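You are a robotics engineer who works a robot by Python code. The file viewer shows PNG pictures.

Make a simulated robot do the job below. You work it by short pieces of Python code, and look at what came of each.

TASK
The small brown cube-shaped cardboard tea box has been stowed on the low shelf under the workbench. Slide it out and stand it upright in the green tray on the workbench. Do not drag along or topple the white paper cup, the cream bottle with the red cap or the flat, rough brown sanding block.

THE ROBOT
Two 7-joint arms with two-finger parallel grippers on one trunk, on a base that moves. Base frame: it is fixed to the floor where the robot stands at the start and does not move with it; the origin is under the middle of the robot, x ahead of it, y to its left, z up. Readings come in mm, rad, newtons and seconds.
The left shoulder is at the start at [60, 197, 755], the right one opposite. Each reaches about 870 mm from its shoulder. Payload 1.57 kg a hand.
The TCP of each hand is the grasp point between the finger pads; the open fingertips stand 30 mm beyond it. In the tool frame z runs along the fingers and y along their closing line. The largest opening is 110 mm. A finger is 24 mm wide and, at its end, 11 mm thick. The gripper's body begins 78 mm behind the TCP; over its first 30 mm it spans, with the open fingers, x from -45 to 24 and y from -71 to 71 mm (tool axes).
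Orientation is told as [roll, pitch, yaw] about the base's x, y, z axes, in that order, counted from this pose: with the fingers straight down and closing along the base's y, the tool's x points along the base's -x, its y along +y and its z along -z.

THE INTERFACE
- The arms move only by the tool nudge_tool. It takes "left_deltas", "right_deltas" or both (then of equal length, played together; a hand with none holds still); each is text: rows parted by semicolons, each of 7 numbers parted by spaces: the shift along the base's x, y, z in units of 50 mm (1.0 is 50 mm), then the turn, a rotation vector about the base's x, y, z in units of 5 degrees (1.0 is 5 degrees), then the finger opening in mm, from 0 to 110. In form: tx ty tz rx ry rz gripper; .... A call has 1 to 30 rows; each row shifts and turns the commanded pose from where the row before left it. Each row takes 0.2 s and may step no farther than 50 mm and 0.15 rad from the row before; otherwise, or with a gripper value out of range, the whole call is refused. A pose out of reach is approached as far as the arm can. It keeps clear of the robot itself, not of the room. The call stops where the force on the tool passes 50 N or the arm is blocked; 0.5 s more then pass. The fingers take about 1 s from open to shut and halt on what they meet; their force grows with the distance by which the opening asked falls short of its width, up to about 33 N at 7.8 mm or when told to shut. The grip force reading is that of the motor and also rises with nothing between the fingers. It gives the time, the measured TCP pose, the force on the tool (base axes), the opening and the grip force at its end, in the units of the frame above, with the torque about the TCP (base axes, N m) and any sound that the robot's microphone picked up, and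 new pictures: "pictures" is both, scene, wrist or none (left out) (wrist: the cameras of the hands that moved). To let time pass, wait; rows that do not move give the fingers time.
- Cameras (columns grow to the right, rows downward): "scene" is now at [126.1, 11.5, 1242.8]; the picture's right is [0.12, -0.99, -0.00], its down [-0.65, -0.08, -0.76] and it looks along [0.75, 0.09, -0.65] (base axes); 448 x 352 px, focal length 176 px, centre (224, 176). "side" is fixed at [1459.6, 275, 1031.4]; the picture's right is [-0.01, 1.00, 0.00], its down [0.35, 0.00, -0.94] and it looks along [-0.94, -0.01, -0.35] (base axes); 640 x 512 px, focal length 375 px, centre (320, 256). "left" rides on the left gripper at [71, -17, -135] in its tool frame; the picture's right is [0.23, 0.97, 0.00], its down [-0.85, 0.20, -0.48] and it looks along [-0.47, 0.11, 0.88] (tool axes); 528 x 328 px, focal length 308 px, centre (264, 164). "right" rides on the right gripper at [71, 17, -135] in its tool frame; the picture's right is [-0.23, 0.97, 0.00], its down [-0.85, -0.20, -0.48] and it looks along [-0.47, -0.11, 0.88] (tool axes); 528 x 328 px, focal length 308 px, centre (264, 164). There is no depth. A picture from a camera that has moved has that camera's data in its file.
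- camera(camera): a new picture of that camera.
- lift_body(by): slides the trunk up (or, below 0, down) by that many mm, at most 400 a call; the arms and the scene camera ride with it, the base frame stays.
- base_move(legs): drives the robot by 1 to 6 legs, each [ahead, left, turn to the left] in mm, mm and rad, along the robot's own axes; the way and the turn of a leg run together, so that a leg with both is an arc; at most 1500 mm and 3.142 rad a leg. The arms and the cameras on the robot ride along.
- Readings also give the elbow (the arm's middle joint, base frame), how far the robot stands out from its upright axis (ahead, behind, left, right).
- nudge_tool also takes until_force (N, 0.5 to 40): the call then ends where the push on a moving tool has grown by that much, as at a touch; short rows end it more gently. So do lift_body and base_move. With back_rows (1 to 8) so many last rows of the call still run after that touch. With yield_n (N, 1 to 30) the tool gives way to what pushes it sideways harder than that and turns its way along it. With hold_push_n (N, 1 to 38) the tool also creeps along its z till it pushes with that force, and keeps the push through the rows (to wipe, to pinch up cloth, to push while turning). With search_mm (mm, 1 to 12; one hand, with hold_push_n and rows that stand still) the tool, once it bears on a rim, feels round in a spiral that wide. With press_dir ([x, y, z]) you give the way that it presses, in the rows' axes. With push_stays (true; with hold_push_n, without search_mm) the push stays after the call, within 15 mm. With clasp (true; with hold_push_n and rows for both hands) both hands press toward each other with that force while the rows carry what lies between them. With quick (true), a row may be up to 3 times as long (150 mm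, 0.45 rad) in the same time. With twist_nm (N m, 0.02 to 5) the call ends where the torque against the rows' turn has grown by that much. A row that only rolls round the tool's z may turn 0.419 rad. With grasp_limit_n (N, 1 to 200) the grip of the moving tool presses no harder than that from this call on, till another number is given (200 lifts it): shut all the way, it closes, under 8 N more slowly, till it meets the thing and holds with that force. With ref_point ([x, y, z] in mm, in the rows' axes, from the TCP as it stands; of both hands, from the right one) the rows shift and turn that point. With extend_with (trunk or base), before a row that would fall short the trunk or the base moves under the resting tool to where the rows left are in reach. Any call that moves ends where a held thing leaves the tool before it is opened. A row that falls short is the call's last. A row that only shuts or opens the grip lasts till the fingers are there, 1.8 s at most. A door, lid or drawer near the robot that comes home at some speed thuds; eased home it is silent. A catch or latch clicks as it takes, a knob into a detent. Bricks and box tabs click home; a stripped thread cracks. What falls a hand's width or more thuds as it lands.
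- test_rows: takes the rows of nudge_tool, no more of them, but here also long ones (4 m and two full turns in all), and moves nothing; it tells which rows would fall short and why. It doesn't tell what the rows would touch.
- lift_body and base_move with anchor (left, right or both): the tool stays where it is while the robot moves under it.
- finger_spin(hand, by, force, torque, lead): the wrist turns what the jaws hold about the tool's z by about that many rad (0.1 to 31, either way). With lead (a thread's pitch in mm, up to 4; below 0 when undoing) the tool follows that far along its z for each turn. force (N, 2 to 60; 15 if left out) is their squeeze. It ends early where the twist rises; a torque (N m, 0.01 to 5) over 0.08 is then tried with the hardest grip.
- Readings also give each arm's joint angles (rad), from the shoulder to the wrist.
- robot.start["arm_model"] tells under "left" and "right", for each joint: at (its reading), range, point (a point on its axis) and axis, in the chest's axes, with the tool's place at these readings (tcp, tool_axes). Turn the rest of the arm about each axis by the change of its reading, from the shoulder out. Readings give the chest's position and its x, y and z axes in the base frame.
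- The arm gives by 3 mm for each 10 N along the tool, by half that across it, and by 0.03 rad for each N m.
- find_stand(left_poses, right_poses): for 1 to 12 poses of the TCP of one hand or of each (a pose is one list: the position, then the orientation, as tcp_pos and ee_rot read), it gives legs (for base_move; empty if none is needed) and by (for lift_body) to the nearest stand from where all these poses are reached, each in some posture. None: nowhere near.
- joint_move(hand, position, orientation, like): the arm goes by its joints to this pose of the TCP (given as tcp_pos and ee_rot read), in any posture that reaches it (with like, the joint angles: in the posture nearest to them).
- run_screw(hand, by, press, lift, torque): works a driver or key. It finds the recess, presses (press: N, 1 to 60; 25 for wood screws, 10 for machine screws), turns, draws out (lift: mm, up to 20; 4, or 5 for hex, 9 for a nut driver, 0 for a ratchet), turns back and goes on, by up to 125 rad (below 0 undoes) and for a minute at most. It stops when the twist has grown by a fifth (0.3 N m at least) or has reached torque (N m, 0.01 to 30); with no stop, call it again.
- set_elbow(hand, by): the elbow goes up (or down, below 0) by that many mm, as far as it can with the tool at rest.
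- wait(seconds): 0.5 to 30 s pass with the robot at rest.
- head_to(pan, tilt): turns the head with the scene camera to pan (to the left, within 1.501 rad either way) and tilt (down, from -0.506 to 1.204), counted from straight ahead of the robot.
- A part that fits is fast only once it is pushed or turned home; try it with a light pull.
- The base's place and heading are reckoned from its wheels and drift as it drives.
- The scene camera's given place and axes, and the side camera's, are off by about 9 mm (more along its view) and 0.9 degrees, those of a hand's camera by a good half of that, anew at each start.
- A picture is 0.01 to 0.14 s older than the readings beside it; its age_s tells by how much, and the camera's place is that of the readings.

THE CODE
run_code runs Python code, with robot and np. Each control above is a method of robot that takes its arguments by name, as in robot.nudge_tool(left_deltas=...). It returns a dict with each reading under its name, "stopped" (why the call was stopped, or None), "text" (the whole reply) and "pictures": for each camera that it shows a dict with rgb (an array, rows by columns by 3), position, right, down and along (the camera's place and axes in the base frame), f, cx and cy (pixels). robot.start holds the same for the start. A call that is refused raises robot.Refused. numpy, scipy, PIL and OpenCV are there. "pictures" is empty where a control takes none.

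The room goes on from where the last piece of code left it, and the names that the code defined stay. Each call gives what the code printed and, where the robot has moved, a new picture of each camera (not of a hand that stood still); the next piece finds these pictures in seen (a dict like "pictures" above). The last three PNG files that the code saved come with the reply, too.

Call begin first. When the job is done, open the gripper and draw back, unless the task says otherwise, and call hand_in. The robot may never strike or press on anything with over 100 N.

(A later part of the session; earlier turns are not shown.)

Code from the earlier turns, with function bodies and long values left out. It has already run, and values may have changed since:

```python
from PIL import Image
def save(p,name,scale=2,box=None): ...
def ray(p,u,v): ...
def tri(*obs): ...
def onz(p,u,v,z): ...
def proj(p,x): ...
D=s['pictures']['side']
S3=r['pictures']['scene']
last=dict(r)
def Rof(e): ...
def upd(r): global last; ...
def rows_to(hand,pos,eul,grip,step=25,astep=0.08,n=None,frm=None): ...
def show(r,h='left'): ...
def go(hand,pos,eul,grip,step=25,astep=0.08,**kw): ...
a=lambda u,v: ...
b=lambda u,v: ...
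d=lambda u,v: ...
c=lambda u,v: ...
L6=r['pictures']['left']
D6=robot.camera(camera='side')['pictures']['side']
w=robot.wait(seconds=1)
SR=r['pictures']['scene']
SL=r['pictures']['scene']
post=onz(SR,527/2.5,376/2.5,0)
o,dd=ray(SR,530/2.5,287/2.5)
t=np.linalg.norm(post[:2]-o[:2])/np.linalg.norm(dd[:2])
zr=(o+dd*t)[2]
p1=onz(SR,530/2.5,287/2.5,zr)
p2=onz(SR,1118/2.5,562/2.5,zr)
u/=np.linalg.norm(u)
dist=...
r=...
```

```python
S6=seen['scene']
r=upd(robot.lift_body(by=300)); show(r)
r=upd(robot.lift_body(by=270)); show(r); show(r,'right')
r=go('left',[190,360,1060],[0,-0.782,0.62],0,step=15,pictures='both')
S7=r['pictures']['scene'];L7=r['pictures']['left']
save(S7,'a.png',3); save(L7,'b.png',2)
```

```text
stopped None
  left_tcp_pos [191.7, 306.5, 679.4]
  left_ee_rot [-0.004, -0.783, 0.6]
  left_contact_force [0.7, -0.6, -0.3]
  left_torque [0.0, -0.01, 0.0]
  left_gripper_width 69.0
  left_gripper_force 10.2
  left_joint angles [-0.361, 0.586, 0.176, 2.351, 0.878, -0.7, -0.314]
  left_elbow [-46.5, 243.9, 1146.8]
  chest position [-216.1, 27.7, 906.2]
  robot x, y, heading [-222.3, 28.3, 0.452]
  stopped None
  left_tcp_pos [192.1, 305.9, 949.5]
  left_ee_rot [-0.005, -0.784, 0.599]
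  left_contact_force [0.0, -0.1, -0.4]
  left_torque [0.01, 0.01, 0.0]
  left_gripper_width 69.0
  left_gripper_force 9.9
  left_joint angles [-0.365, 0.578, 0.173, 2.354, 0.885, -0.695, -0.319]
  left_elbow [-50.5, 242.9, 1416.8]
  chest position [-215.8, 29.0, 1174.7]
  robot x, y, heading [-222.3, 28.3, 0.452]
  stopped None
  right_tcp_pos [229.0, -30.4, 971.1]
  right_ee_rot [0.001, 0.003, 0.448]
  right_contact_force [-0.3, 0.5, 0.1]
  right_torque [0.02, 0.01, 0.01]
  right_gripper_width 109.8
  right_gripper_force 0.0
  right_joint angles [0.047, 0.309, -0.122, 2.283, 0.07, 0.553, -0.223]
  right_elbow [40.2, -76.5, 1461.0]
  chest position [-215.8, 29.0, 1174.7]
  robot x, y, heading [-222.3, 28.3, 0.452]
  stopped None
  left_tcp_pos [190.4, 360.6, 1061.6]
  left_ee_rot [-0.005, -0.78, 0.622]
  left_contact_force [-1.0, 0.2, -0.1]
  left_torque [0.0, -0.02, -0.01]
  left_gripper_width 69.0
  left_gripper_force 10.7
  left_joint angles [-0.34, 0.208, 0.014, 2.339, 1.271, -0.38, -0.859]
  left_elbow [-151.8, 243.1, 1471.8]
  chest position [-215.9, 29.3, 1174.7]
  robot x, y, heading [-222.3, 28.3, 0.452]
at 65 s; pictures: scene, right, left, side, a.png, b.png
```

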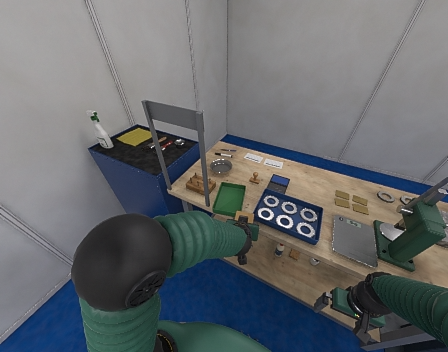

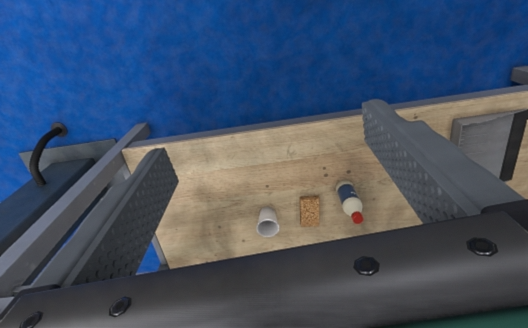

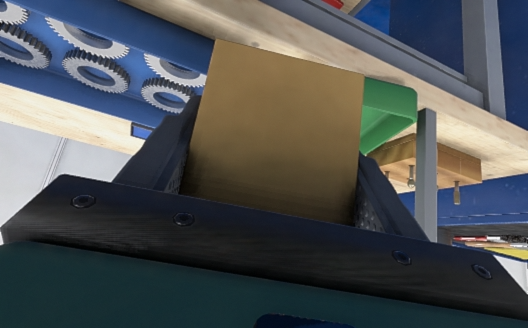

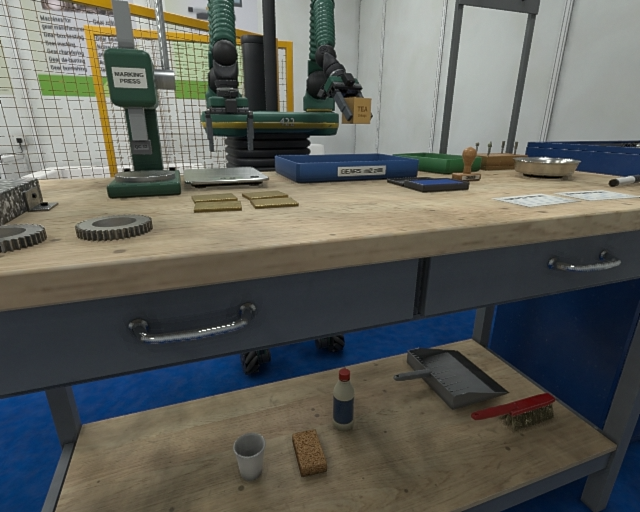

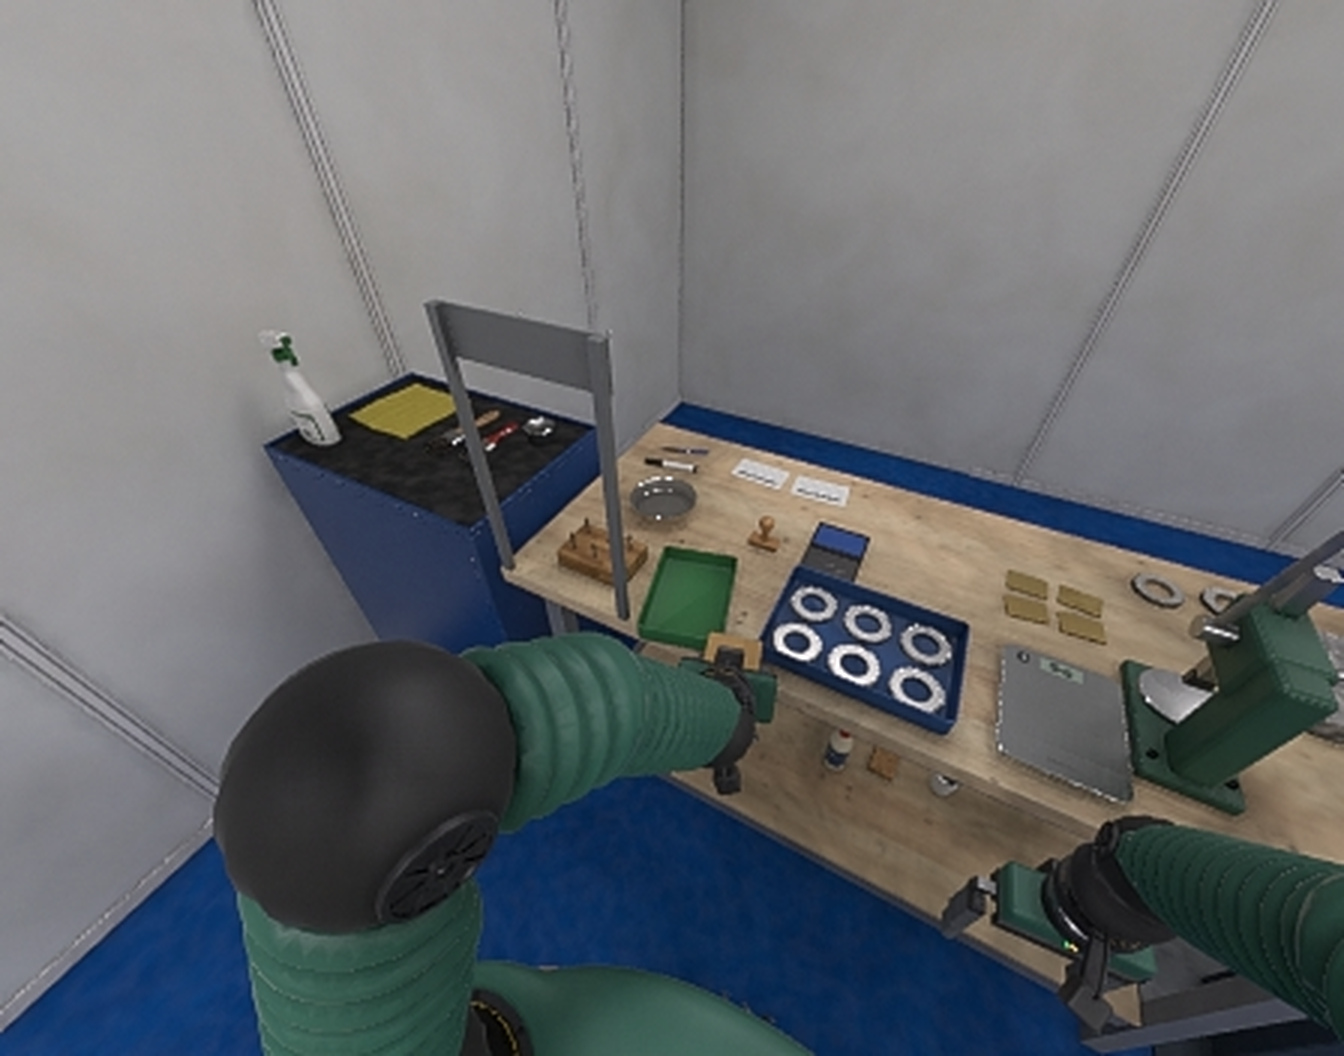

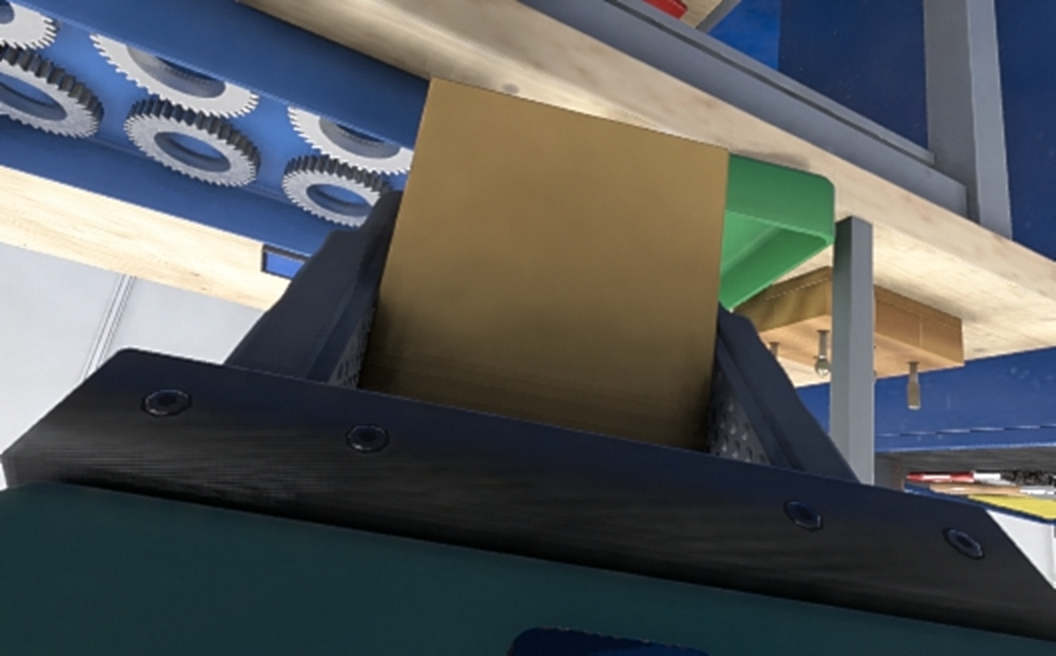

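```python
D7=seen['side']
save(S7,'a.png',9,(190,165,280,240)); save(S6,'b.png',8,(180,60,290,130))
print('rim S7',[onz(S7,u/3,v/3,935) for u,v in [(638,626),(666,547),(737,556),(722,640)]])
print('post S7',onz(S7,623/3,615/3,895))
print('post L7',onz(L7,853/2,222/2,895),tri((S7,623/3,615/3),(L7,853/2,222/2)))
print('tray corner',tri((S7,638/3,626/3),(L7,832/2,240/2)))
print('box in S7 predicted',proj(S7,[192,362,1090]),'side',proj(D7,[192,362,1052]))
print(robot.test_rows(left_deltas=rows_to('left',[345,605,1030],[0,-0.782,0.66],0)+';0 0 -1 0 0 0 0;0 0 -0.9 0 0 0 0')['text'])
```

```text
rim S7 [array([221.6, 600.3, 935. ]), array([392.8, 723.2, 935. ]), array([482.2, 608.5, 935. ]), array([310.3, 481.6, 935. ])]
post S7 [235.9 666.3 895. ]
post L7 [208.8 632.  895. ] (array([236.8, 683.9, 868.4]), array([10.6, 10.6]))
tray corner (array([221.3, 611.2, 918. ]), array([7.8, 7.8]))
box in S7 predicted [243.7 223.4] side [353.  110.9]
every row is in reach
at 65 s; pictures: scene, side, a.png, b.png
```

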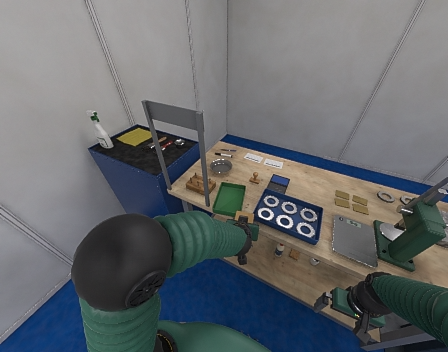

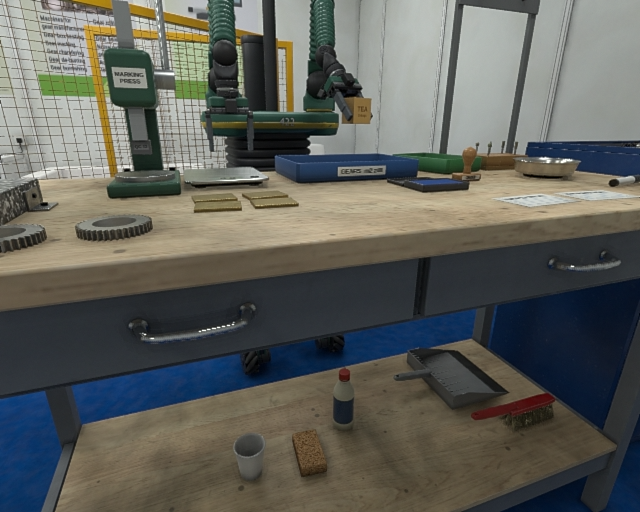

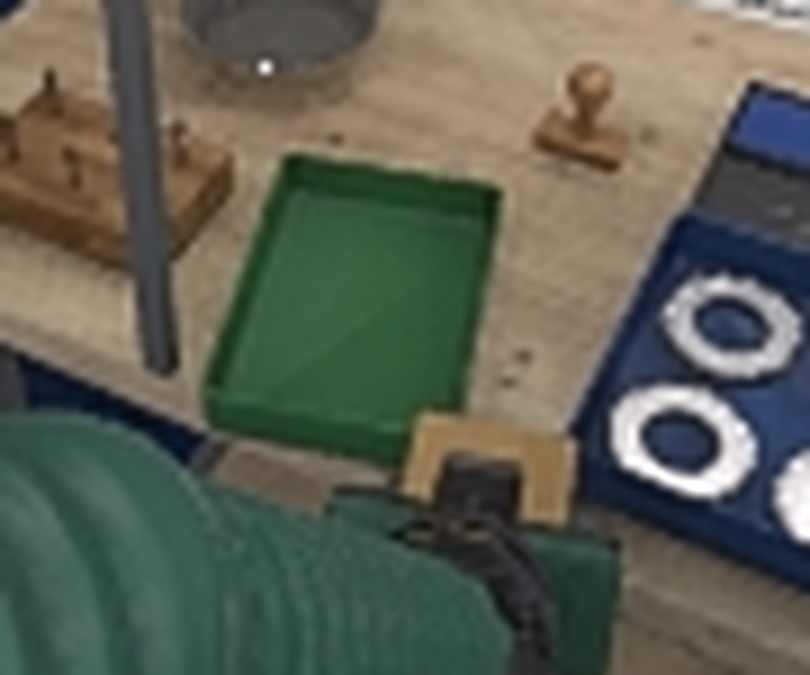

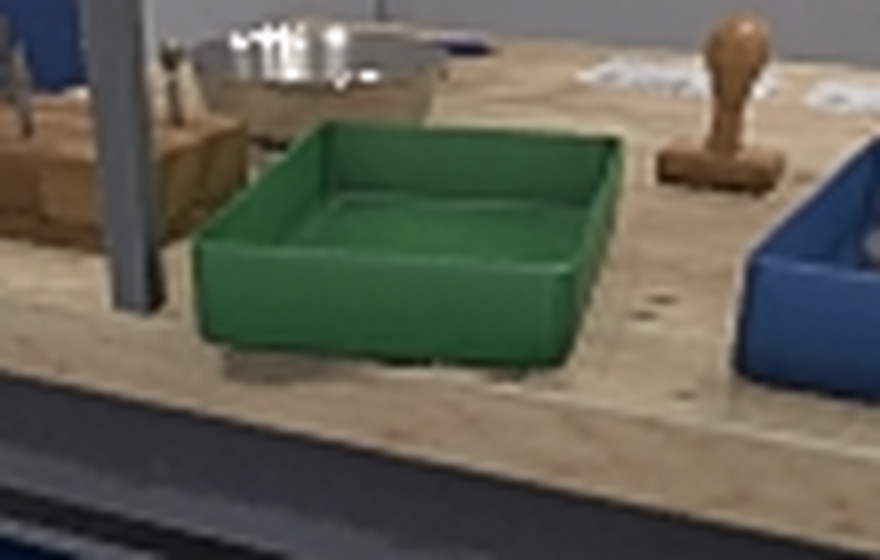

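```python
r=go('left',[290,490,1050],[0,-0.782,0.64],0,step=15)
r=go('left',[336,585,1020],[0,-0.782,0.64],0,step=10,until_force=6,pictures='both')
S8=r['pictures']['scene'];L8=r['pictures']['left'];D8=robot.camera(camera='side')['pictures']['side']
save(S8,'a.png',9,(185,160,285,245)); save(L8,'b.png',2); save(D8,'c.png',6,(350,60,520,200))
```

```text
stopped None
  left_tcp_pos [289.4, 489.9, 1049.0]
  left_ee_rot [0.004, -0.784, 0.635]
  left_contact_force [0.0, 0.9, -0.5]
  left_torque [0.03, 0.01, -0.02]
  left_gripper_width 69.0
  left_gripper_force 9.8
  left_joint angles [-0.246, 0.546, -0.204, 1.848, 1.545, -0.11, -1.286]
  left_elbow [-62.0, 279.7, 1426.2]
  chest position [-216.4, 30.5, 1174.4]
  robot x, y, heading [-222.3, 28.4, 0.452]
  stopped None
  left_tcp_pos [336.8, 584.5, 1021.0]
  left_ee_rot [0.004, -0.784, 0.635]
  left_contact_force [0.0, -1.3, -0.6]
  left_torque [-0.02, 0.04, -0.01]
  left_gripper_width 69.0
  left_gripper_force 9.3
  left_joint angles [0.202, 0.824, 0.22, 1.45, 1.92, -0.227, -1.948]
  left_elbow [-45.2, 377.9, 1364.5]
  chest position [-216.3, 31.3, 1176.6]
  robot x, y, heading [-222.3, 28.3, 0.452]
at 73 s; pictures: scene, left, side, a.png, b.png, c.png
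```

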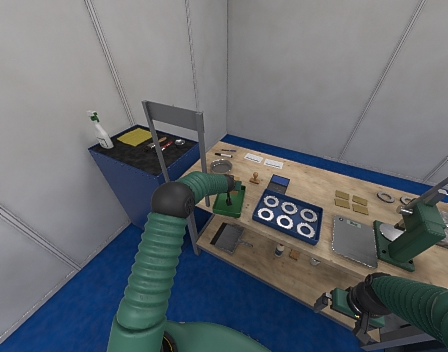

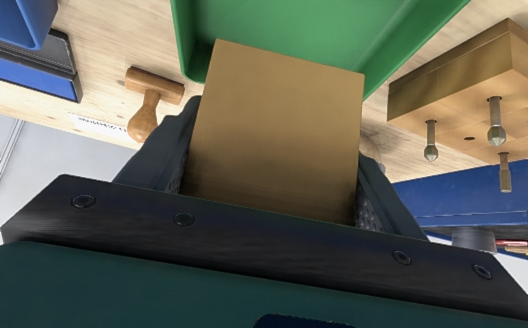

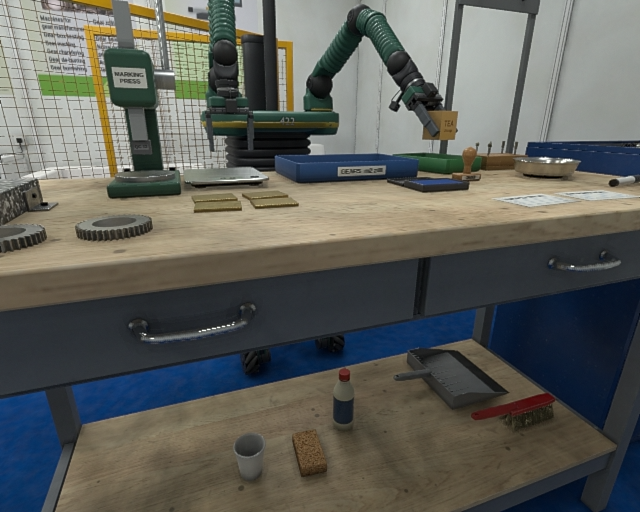

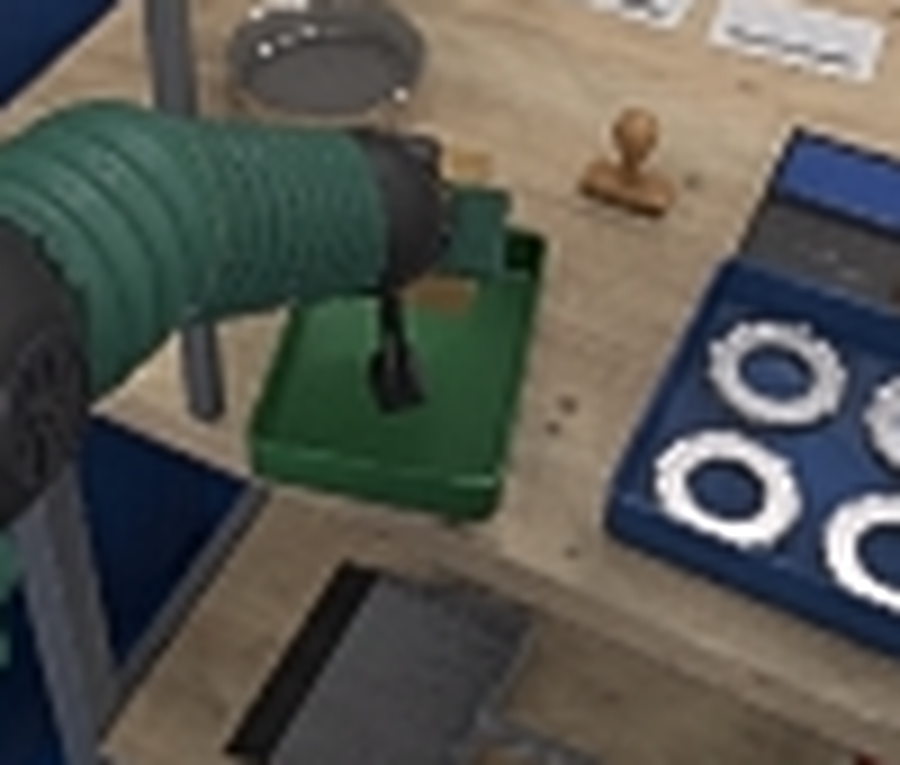

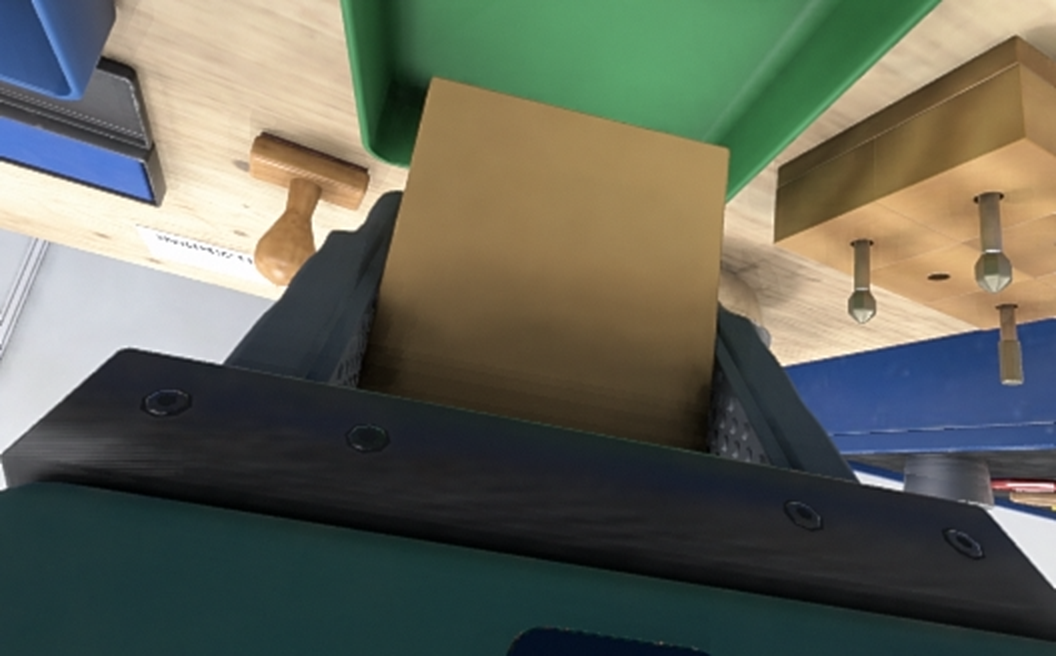

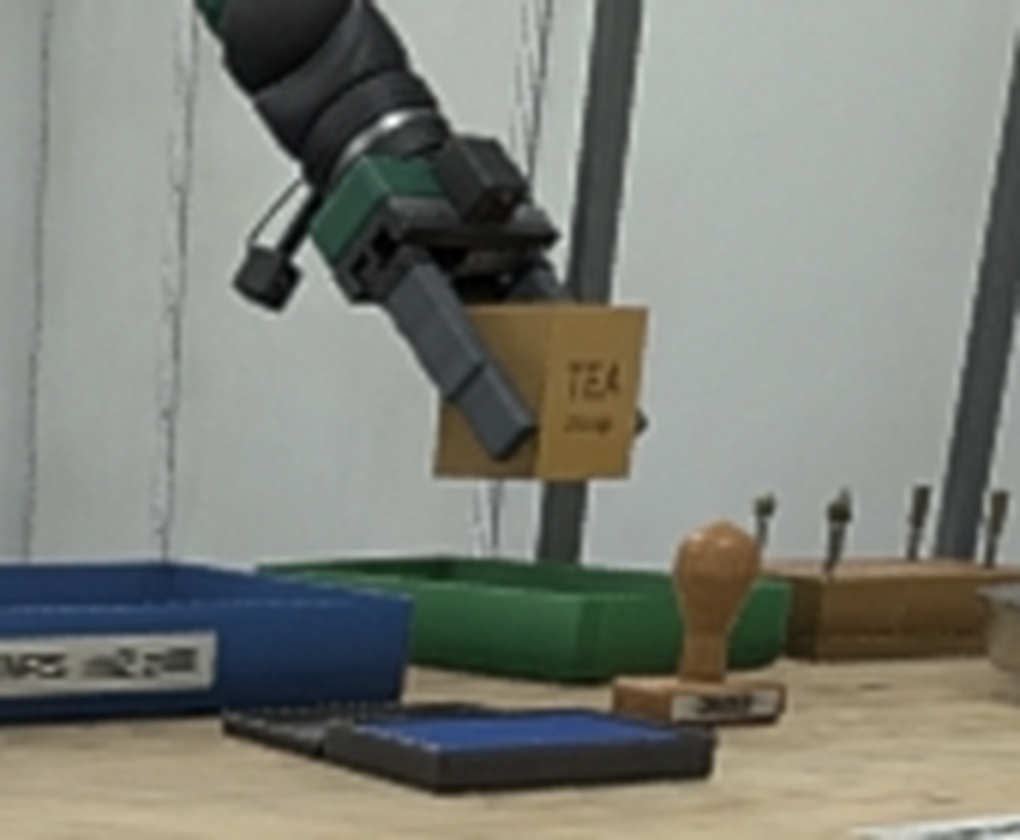

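```python
pt=np.array(last['left_tcp_pos']); h=0.635
def rel(x): 
    v=np.array(x)-pt; return np.round([v[0]*np.cos(h)+v[1]*np.sin(h),-v[0]*np.sin(h)+v[1]*np.cos(h),x[2]],1)
print('far right rim',tri((L8,372/2,153/2),(D8,350+590/6,60+598/6)))
for z in (920,930,940):
    print(z,[rel(onz(L8,u/2,v/2,z)) for u,v in [(341,0),(364,145),(400,165),(940,0),(728,203)]])
```

```text
far right rim (array([458.6, 592.2, 928. ]), array([2.5, 2.5]))
920 [array([ 22.7, -72.5, 920. ]), array([107. , -72.5, 920. ]), array([117.4, -56.7, 920. ]), array([-32.2,  90.9, 920. ]), array([ 85. ,  90.4, 920. ])]
930 [array([ 11.1, -68.7, 930. ]), array([ 89.7, -68.7, 930. ]), array([ 99.4, -54. , 930. ]), array([-40.1,  83.5, 930. ]), array([ 69.2,  83.2, 930. ])]
940 [array([-4.00e-01, -6.48e+01,  9.40e+02]), array([ 72.5, -64.8, 940. ]), array([ 81.4, -51.2, 940. ]), array([-47.9,  76.3, 940. ]), array([ 53.4,  75.8, 940. ])]
at 73 s; pictures: none, as the robot has not moved
```

```python
r=go('left',[332,589,965],[0.001,-0.78,0.635],0,step=8,until_force=4)
if not r['stopped']:
    r=go('left',[332,589,925],[0.001,-0.78,0.635],0,step=2,until_force=2.5,pictures='both')
w=upd(robot.wait(seconds=1)); show(w)
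L9=robot.camera(camera='left')['pictures']['left'];D9=robot.camera(camera='side')['pictures']['side']
save(L9,'b.png',2); save(D9,'c.png',6,(350,60,520,200))
```

```text
stopped None
  left_tcp_pos [333.1, 589.1, 966.0]
  left_ee_rot [0.001, -0.774, 0.639]
  left_contact_force [-0.9, -0.6, 0.4]
  left_torque [0.02, -0.01, 0.0]
  left_gripper_width 69.0
  left_gripper_force 9.5
  left_joint angles [-0.014, 0.927, -0.127, 1.443, 1.902, -0.017, -1.74]
  left_elbow [-9.0, 346.7, 1336.4]
  chest position [-216.1, 31.3, 1176.9]
  robot x, y, heading [-222.3, 28.3, 0.452]
  stopped stopped in row 14 (left hand): the force on the tool changed by as much as was asked; the commanded pose now lies on the row's line, as far along as the tool got
  left_tcp_pos [330.8, 591.1, 941.0]
  left_ee_rot [-0.006, -0.782, 0.643]
  left_contact_force [-0.3, 0.1, 0.0]
  left_torque [0.01, 0.04, -0.01]
  left_gripper_width 69.0
  left_gripper_force 9.6
  left_joint angles [-0.178, 1.012, -0.387, 1.445, 2.042, 0.141, -1.702]
  left_elbow [16.3, 321.8, 1316.1]
  chest position [-216.0, 31.3, 1176.9]
  robot x, y, heading [-222.3, 28.3, 0.452]
  stopped None
  left_tcp_pos [331.3, 591.1, 940.9]
  left_ee_rot [-0.005, -0.784, 0.643]
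  left_contact_force [-0.5, 0.5, 0.4]
  left_torque [0.03, 0.02, 0.0]
  left_gripper_width 69.0
  left_gripper_force 10.2
  left_joint angles [-0.18, 1.016, -0.389, 1.443, 2.042, 0.141, -1.7]
  left_elbow [16.3, 321.8, 1316.1]
  chest position [-216.2, 31.1, 1176.9]
  robot x, y, heading [-222.3, 28.3, 0.452]
at 80 s; pictures: scene, left, side, b.png, c.png
```

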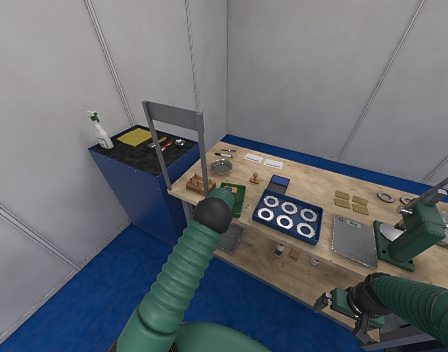

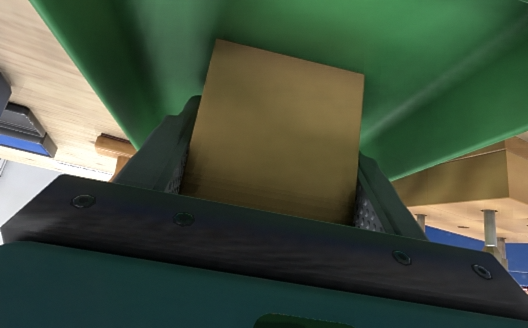

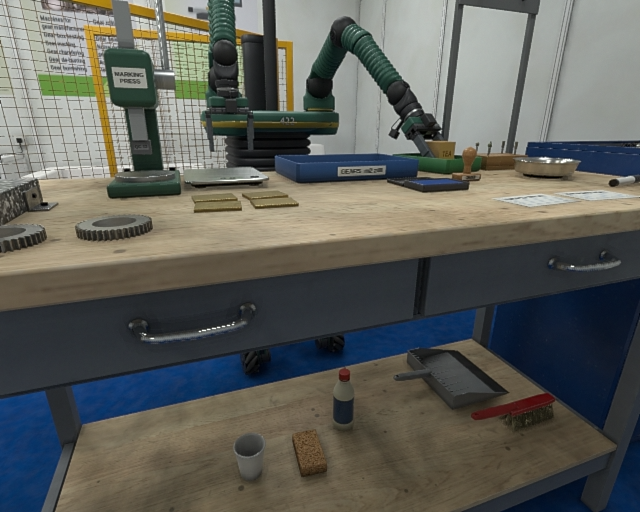

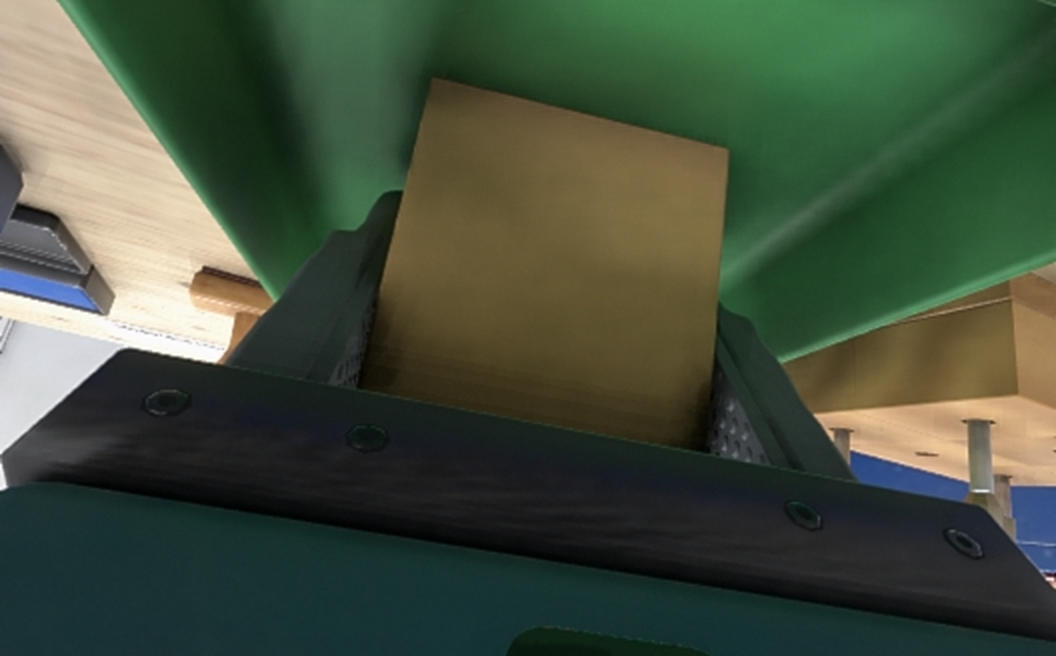

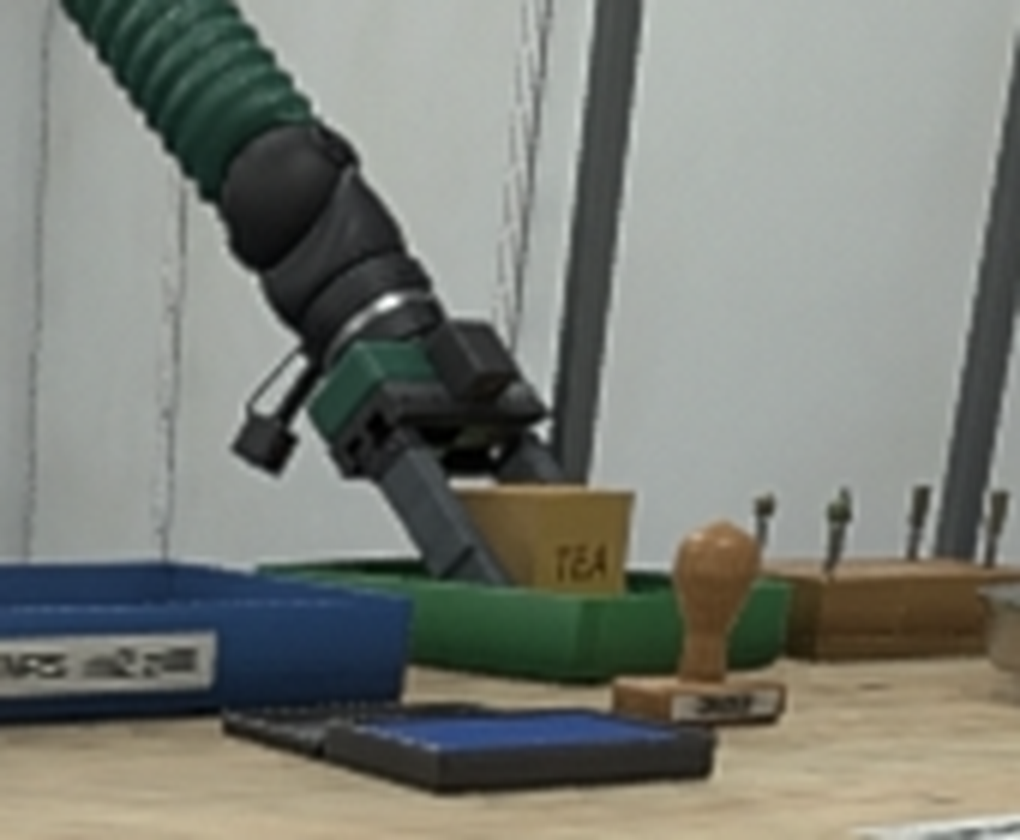

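```python
r=upd(robot.nudge_tool(left_deltas='0 0 0 0 0 0 74;0 0 0 0 0 0 84;0 0 0 0 0 0 92;0 0 0 0 0 0 92;0 0 0 0 0 0 92',pictures='wrist')); show(r)
save(r['pictures']['left'],'a.png',1.5)
if r['left_gripper_width']>88:
    p=np.array(last['left_tcp_pos'])+np.array([-50*np.cos(h),-50*np.sin(h),85])
    r=go('left',p,None,92,step=8,until_force=4,pictures='wrist')
    save(r['pictures']['left'],'b.png',1.5)
save(robot.camera(camera='side')['pictures']['side'],'c.png',6,(350,60,520,200))
```

```text
stopped None
  left_tcp_pos [331.3, 591.0, 940.6]
  left_ee_rot [-0.003, -0.782, 0.643]
  left_contact_force [0.0, 0.0, -0.5]
  left_torque [0.0, -0.02, 0.04]
  left_gripper_width 91.9
  left_gripper_force 0.1
  left_joint angles [-0.168, 1.012, -0.372, 1.44, 2.025, 0.129, -1.695]
  left_elbow [17.5, 320.6, 1315.5]
  chest position [-216.1, 31.2, 1176.9]
  robot x, y, heading [-222.3, 28.3, 0.452]
  stopped None
  left_tcp_pos [290.2, 558.5, 1024.3]
  left_ee_rot [-0.005, -0.782, 0.643]
  left_contact_force [-1.3, -0.6, -0.3]
  left_torque [0.01, 0.01, 0.04]
  left_gripper_width 91.9
  left_gripper_force 0.0
  left_joint angles [-0.169, 0.691, -0.307, 1.714, 1.874, 0.058, -1.649]
  left_elbow [-38.7, 303.0, 1393.8]
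  chest position [-216.4, 31.0, 1176.9]
  robot x, y, heading [-222.3, 28.3, 0.452]
at 87 s; pictures: scene, left, side, a.png, b.png, c.png
```

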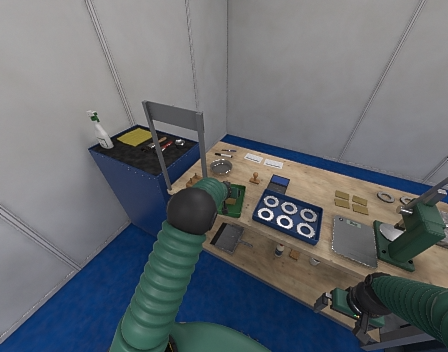

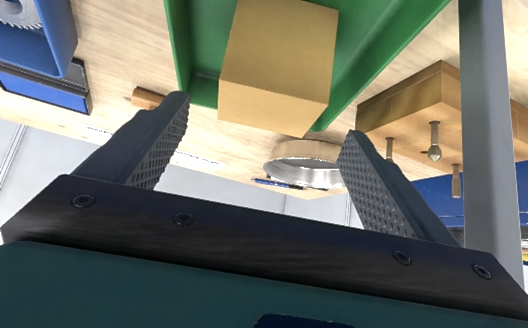

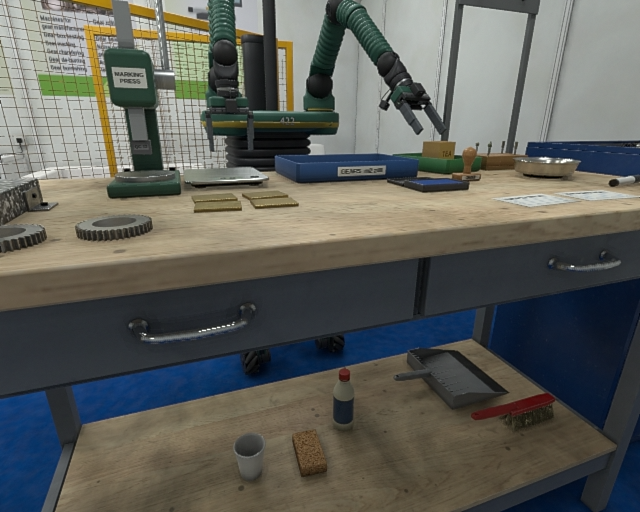

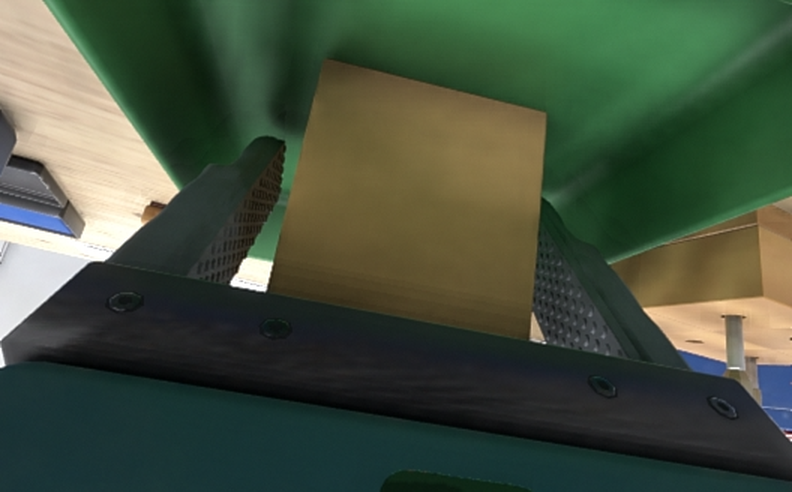

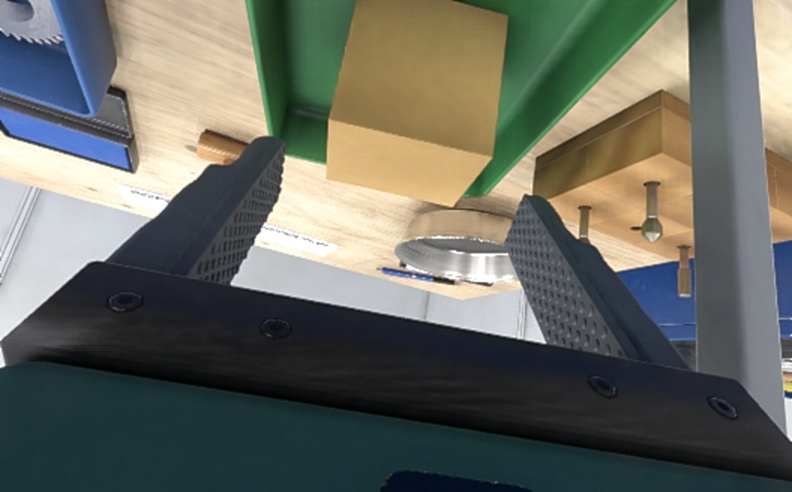

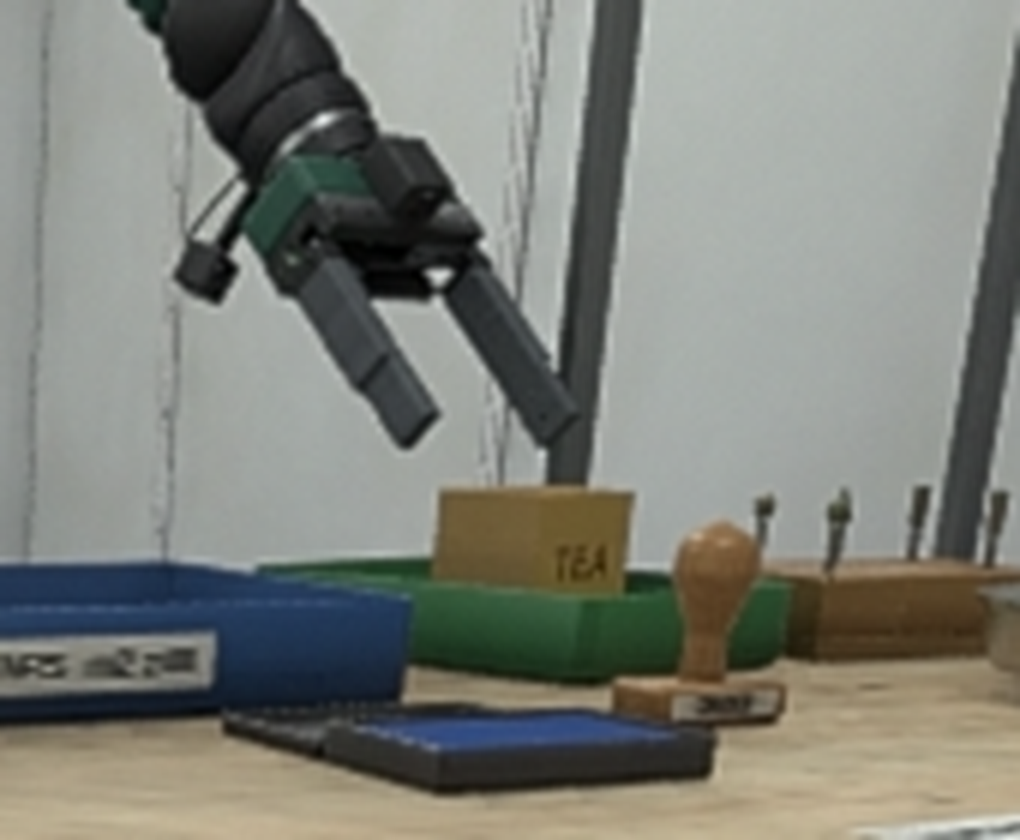

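```python
r=go('left',[190,380,1060],None,92,step=15)
r=go('left',[180,350,1060],None,110,step=10)
robot.wait(seconds=2)
Sf=robot.camera(camera='scene')['pictures']['scene'];Df=robot.camera(camera='side')['pictures']['side']
save(Sf,'a.png',9,(185,160,285,245))
A=np.asarray(D['rgb']).astype(float);B=np.asarray(Df['rgb']).astype(float)
diff=np.clip(np.abs(A-B)*4,0,255).astype('uint8')
Image.fromarray(np.hstack([B.astype('uint8'),diff])).save('b.png')
```

```text
stopped None
  left_tcp_pos [247.0, 482.6, 1041.7]
  left_ee_rot [-0.003, -0.783, 0.643]
  left_contact_force [-0.2, -0.2, 0.6]
  left_torque [0.02, 0.01, -0.01]
  left_gripper_width 91.9
  left_gripper_force 0.0
  left_joint angles [-0.576, 0.546, -0.623, 2.026, 2.546, 0.127, -2.18]
  left_elbow [-63.3, 227.5, 1427.1]
  chest position [-217.6, 29.8, 1177.2]
  robot x, y, heading [-222.3, 28.4, 0.452]
  stopped None
  left_tcp_pos [246.7, 482.1, 1041.9]
  left_ee_rot [-0.003, -0.781, 0.642]
  left_contact_force [0.8, -0.1, 0.5]
  left_torque [0.0, 0.01, 0.01]
  left_gripper_width 110.1
  left_gripper_force 0.0
  left_joint angles [-0.581, 0.543, -0.623, 2.026, 2.546, 0.122, -2.178]
  left_elbow [-65.0, 231.7, 1427.5]
  chest position [-217.5, 29.8, 1177.2]
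  robot x, y, heading [-222.3, 28.3, 0.452]
at 92 s; pictures: scene, left, side, a.png, b.png
```

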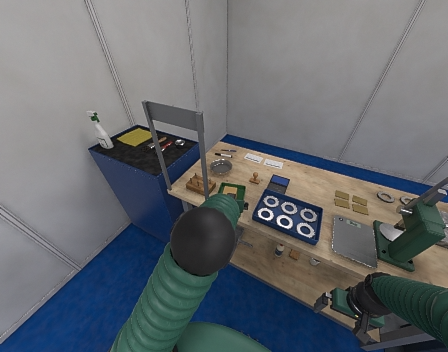

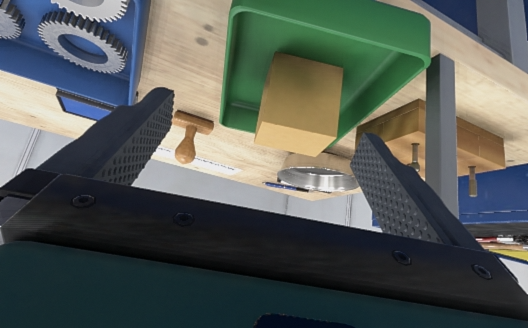

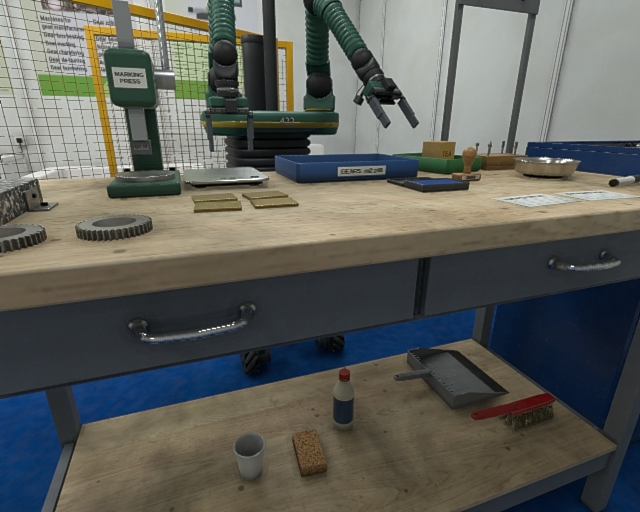

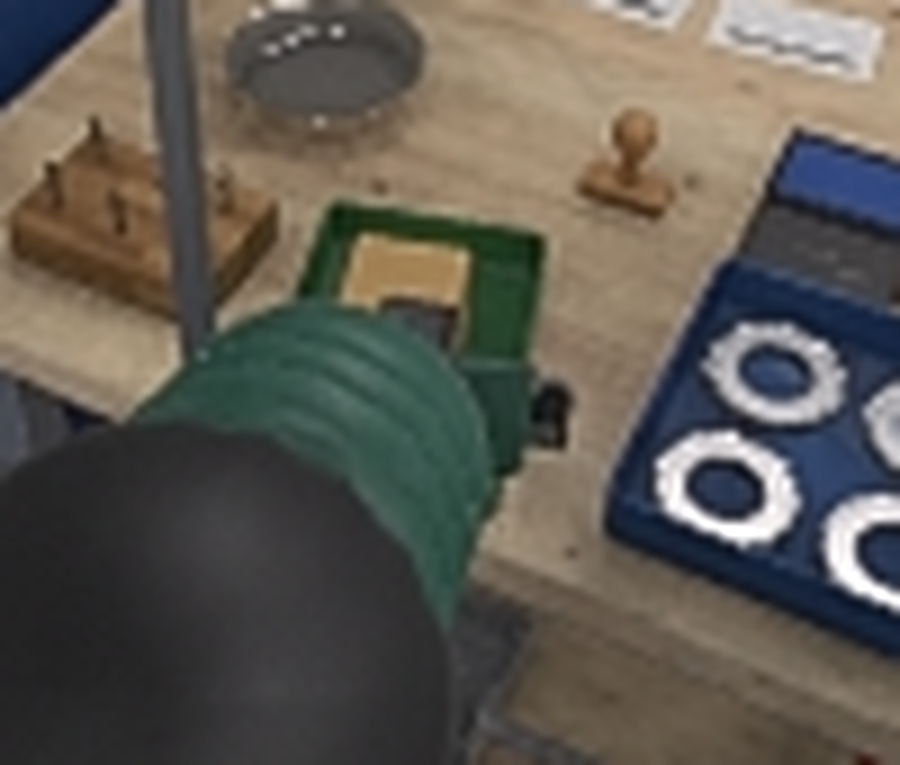

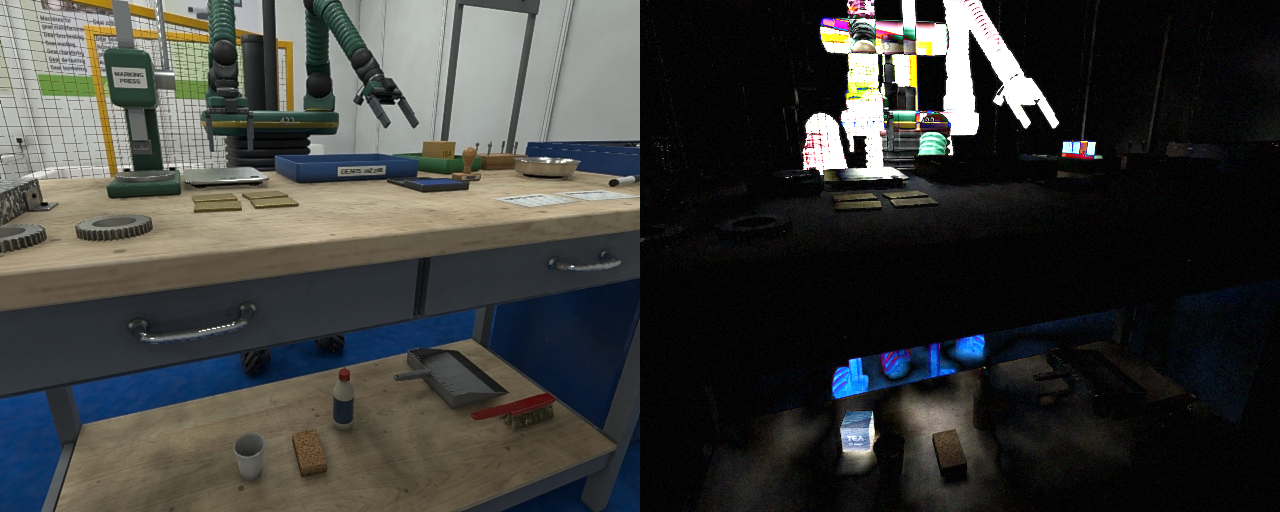

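```python
print(last['text'][:700])
r=upd(robot.base_move(legs=[[-150,0,0]])); show(r)
```

```text
time: 90.4
left_tcp_pos: [246.7, 482.1, 1041.9]
left_ee_rot: [-0.003, -0.781, 0.642]
left_contact_force: [0.8, -0.1, 0.5]
left_torque: [0.0, 0.01, 0.01]
left_gripper_width: 110.1
left_gripper_force: 0.0
left_joint angles: [-0.581, 0.543, -0.623, 2.026, 2.546, 0.122, -2.178]
left_elbow: [-65.0, 231.7, 1427.5]
left hand out of reach, approached as far as the arm can: row 1 (row 1: the arm would meet the robot's body; short by 9.0 mm and 0.0 rad)
right_tcp_pos: [228.9, -30.4, 971.1]
right_ee_rot: [0.001, 0.003, 0.448]
right_contact_force: [0.3, 0.5, -1.5]
right_torque: [-0.01, -0.02, 0.02]
right_gripper_width: 109.8
right_gripper_force: 0.1
right_joint angles: [0.049, 0.312, -0.12, 2.285, 0.072
  stopped None
  left_tcp_pos [115.1, 412.6, 1043.9]
  left_ee_rot [-0.004, -0.782, 0.636]
  left_contact_force [0.7, 0.0, -0.3]
  left_torque [0.0, 0.0, 0.0]
  left_gripper_width 110.1
  left_gripper_force 0.1
  left_joint angles [-0.581, 0.543, -0.625, 2.028, 2.548, 0.124, -2.178]
  left_elbow [-195.7, 163.3, 1429.7]
  chest position [-350.9, -36.6, 1176.7]
  robot x, y, heading [-352.7, -32.6, 0.449]
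at 94 s; pictures: scene, right, left, side
```

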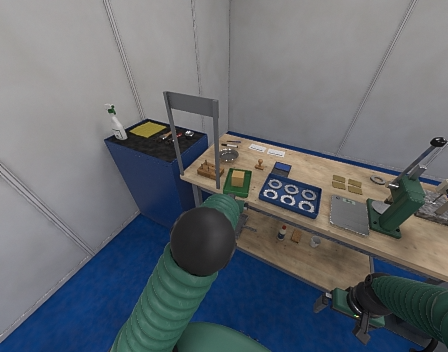

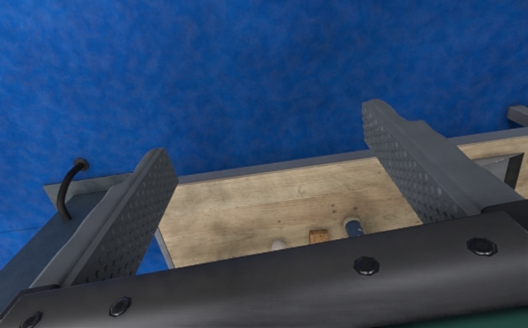

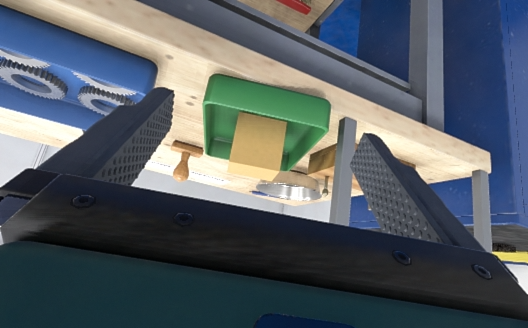

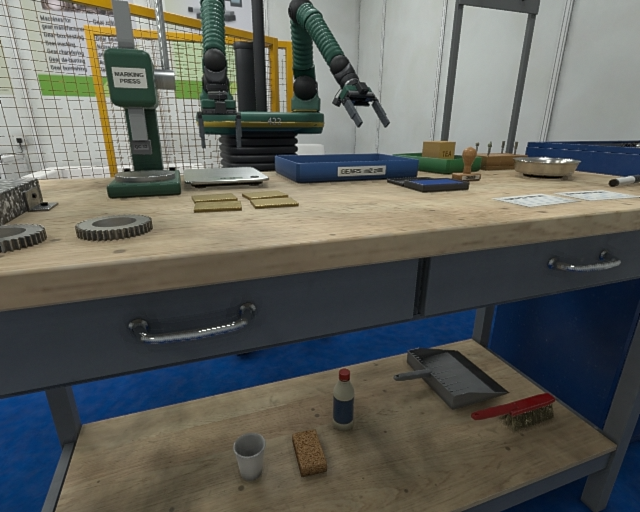

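Request:
hand_in()

```text
Handed in.
```

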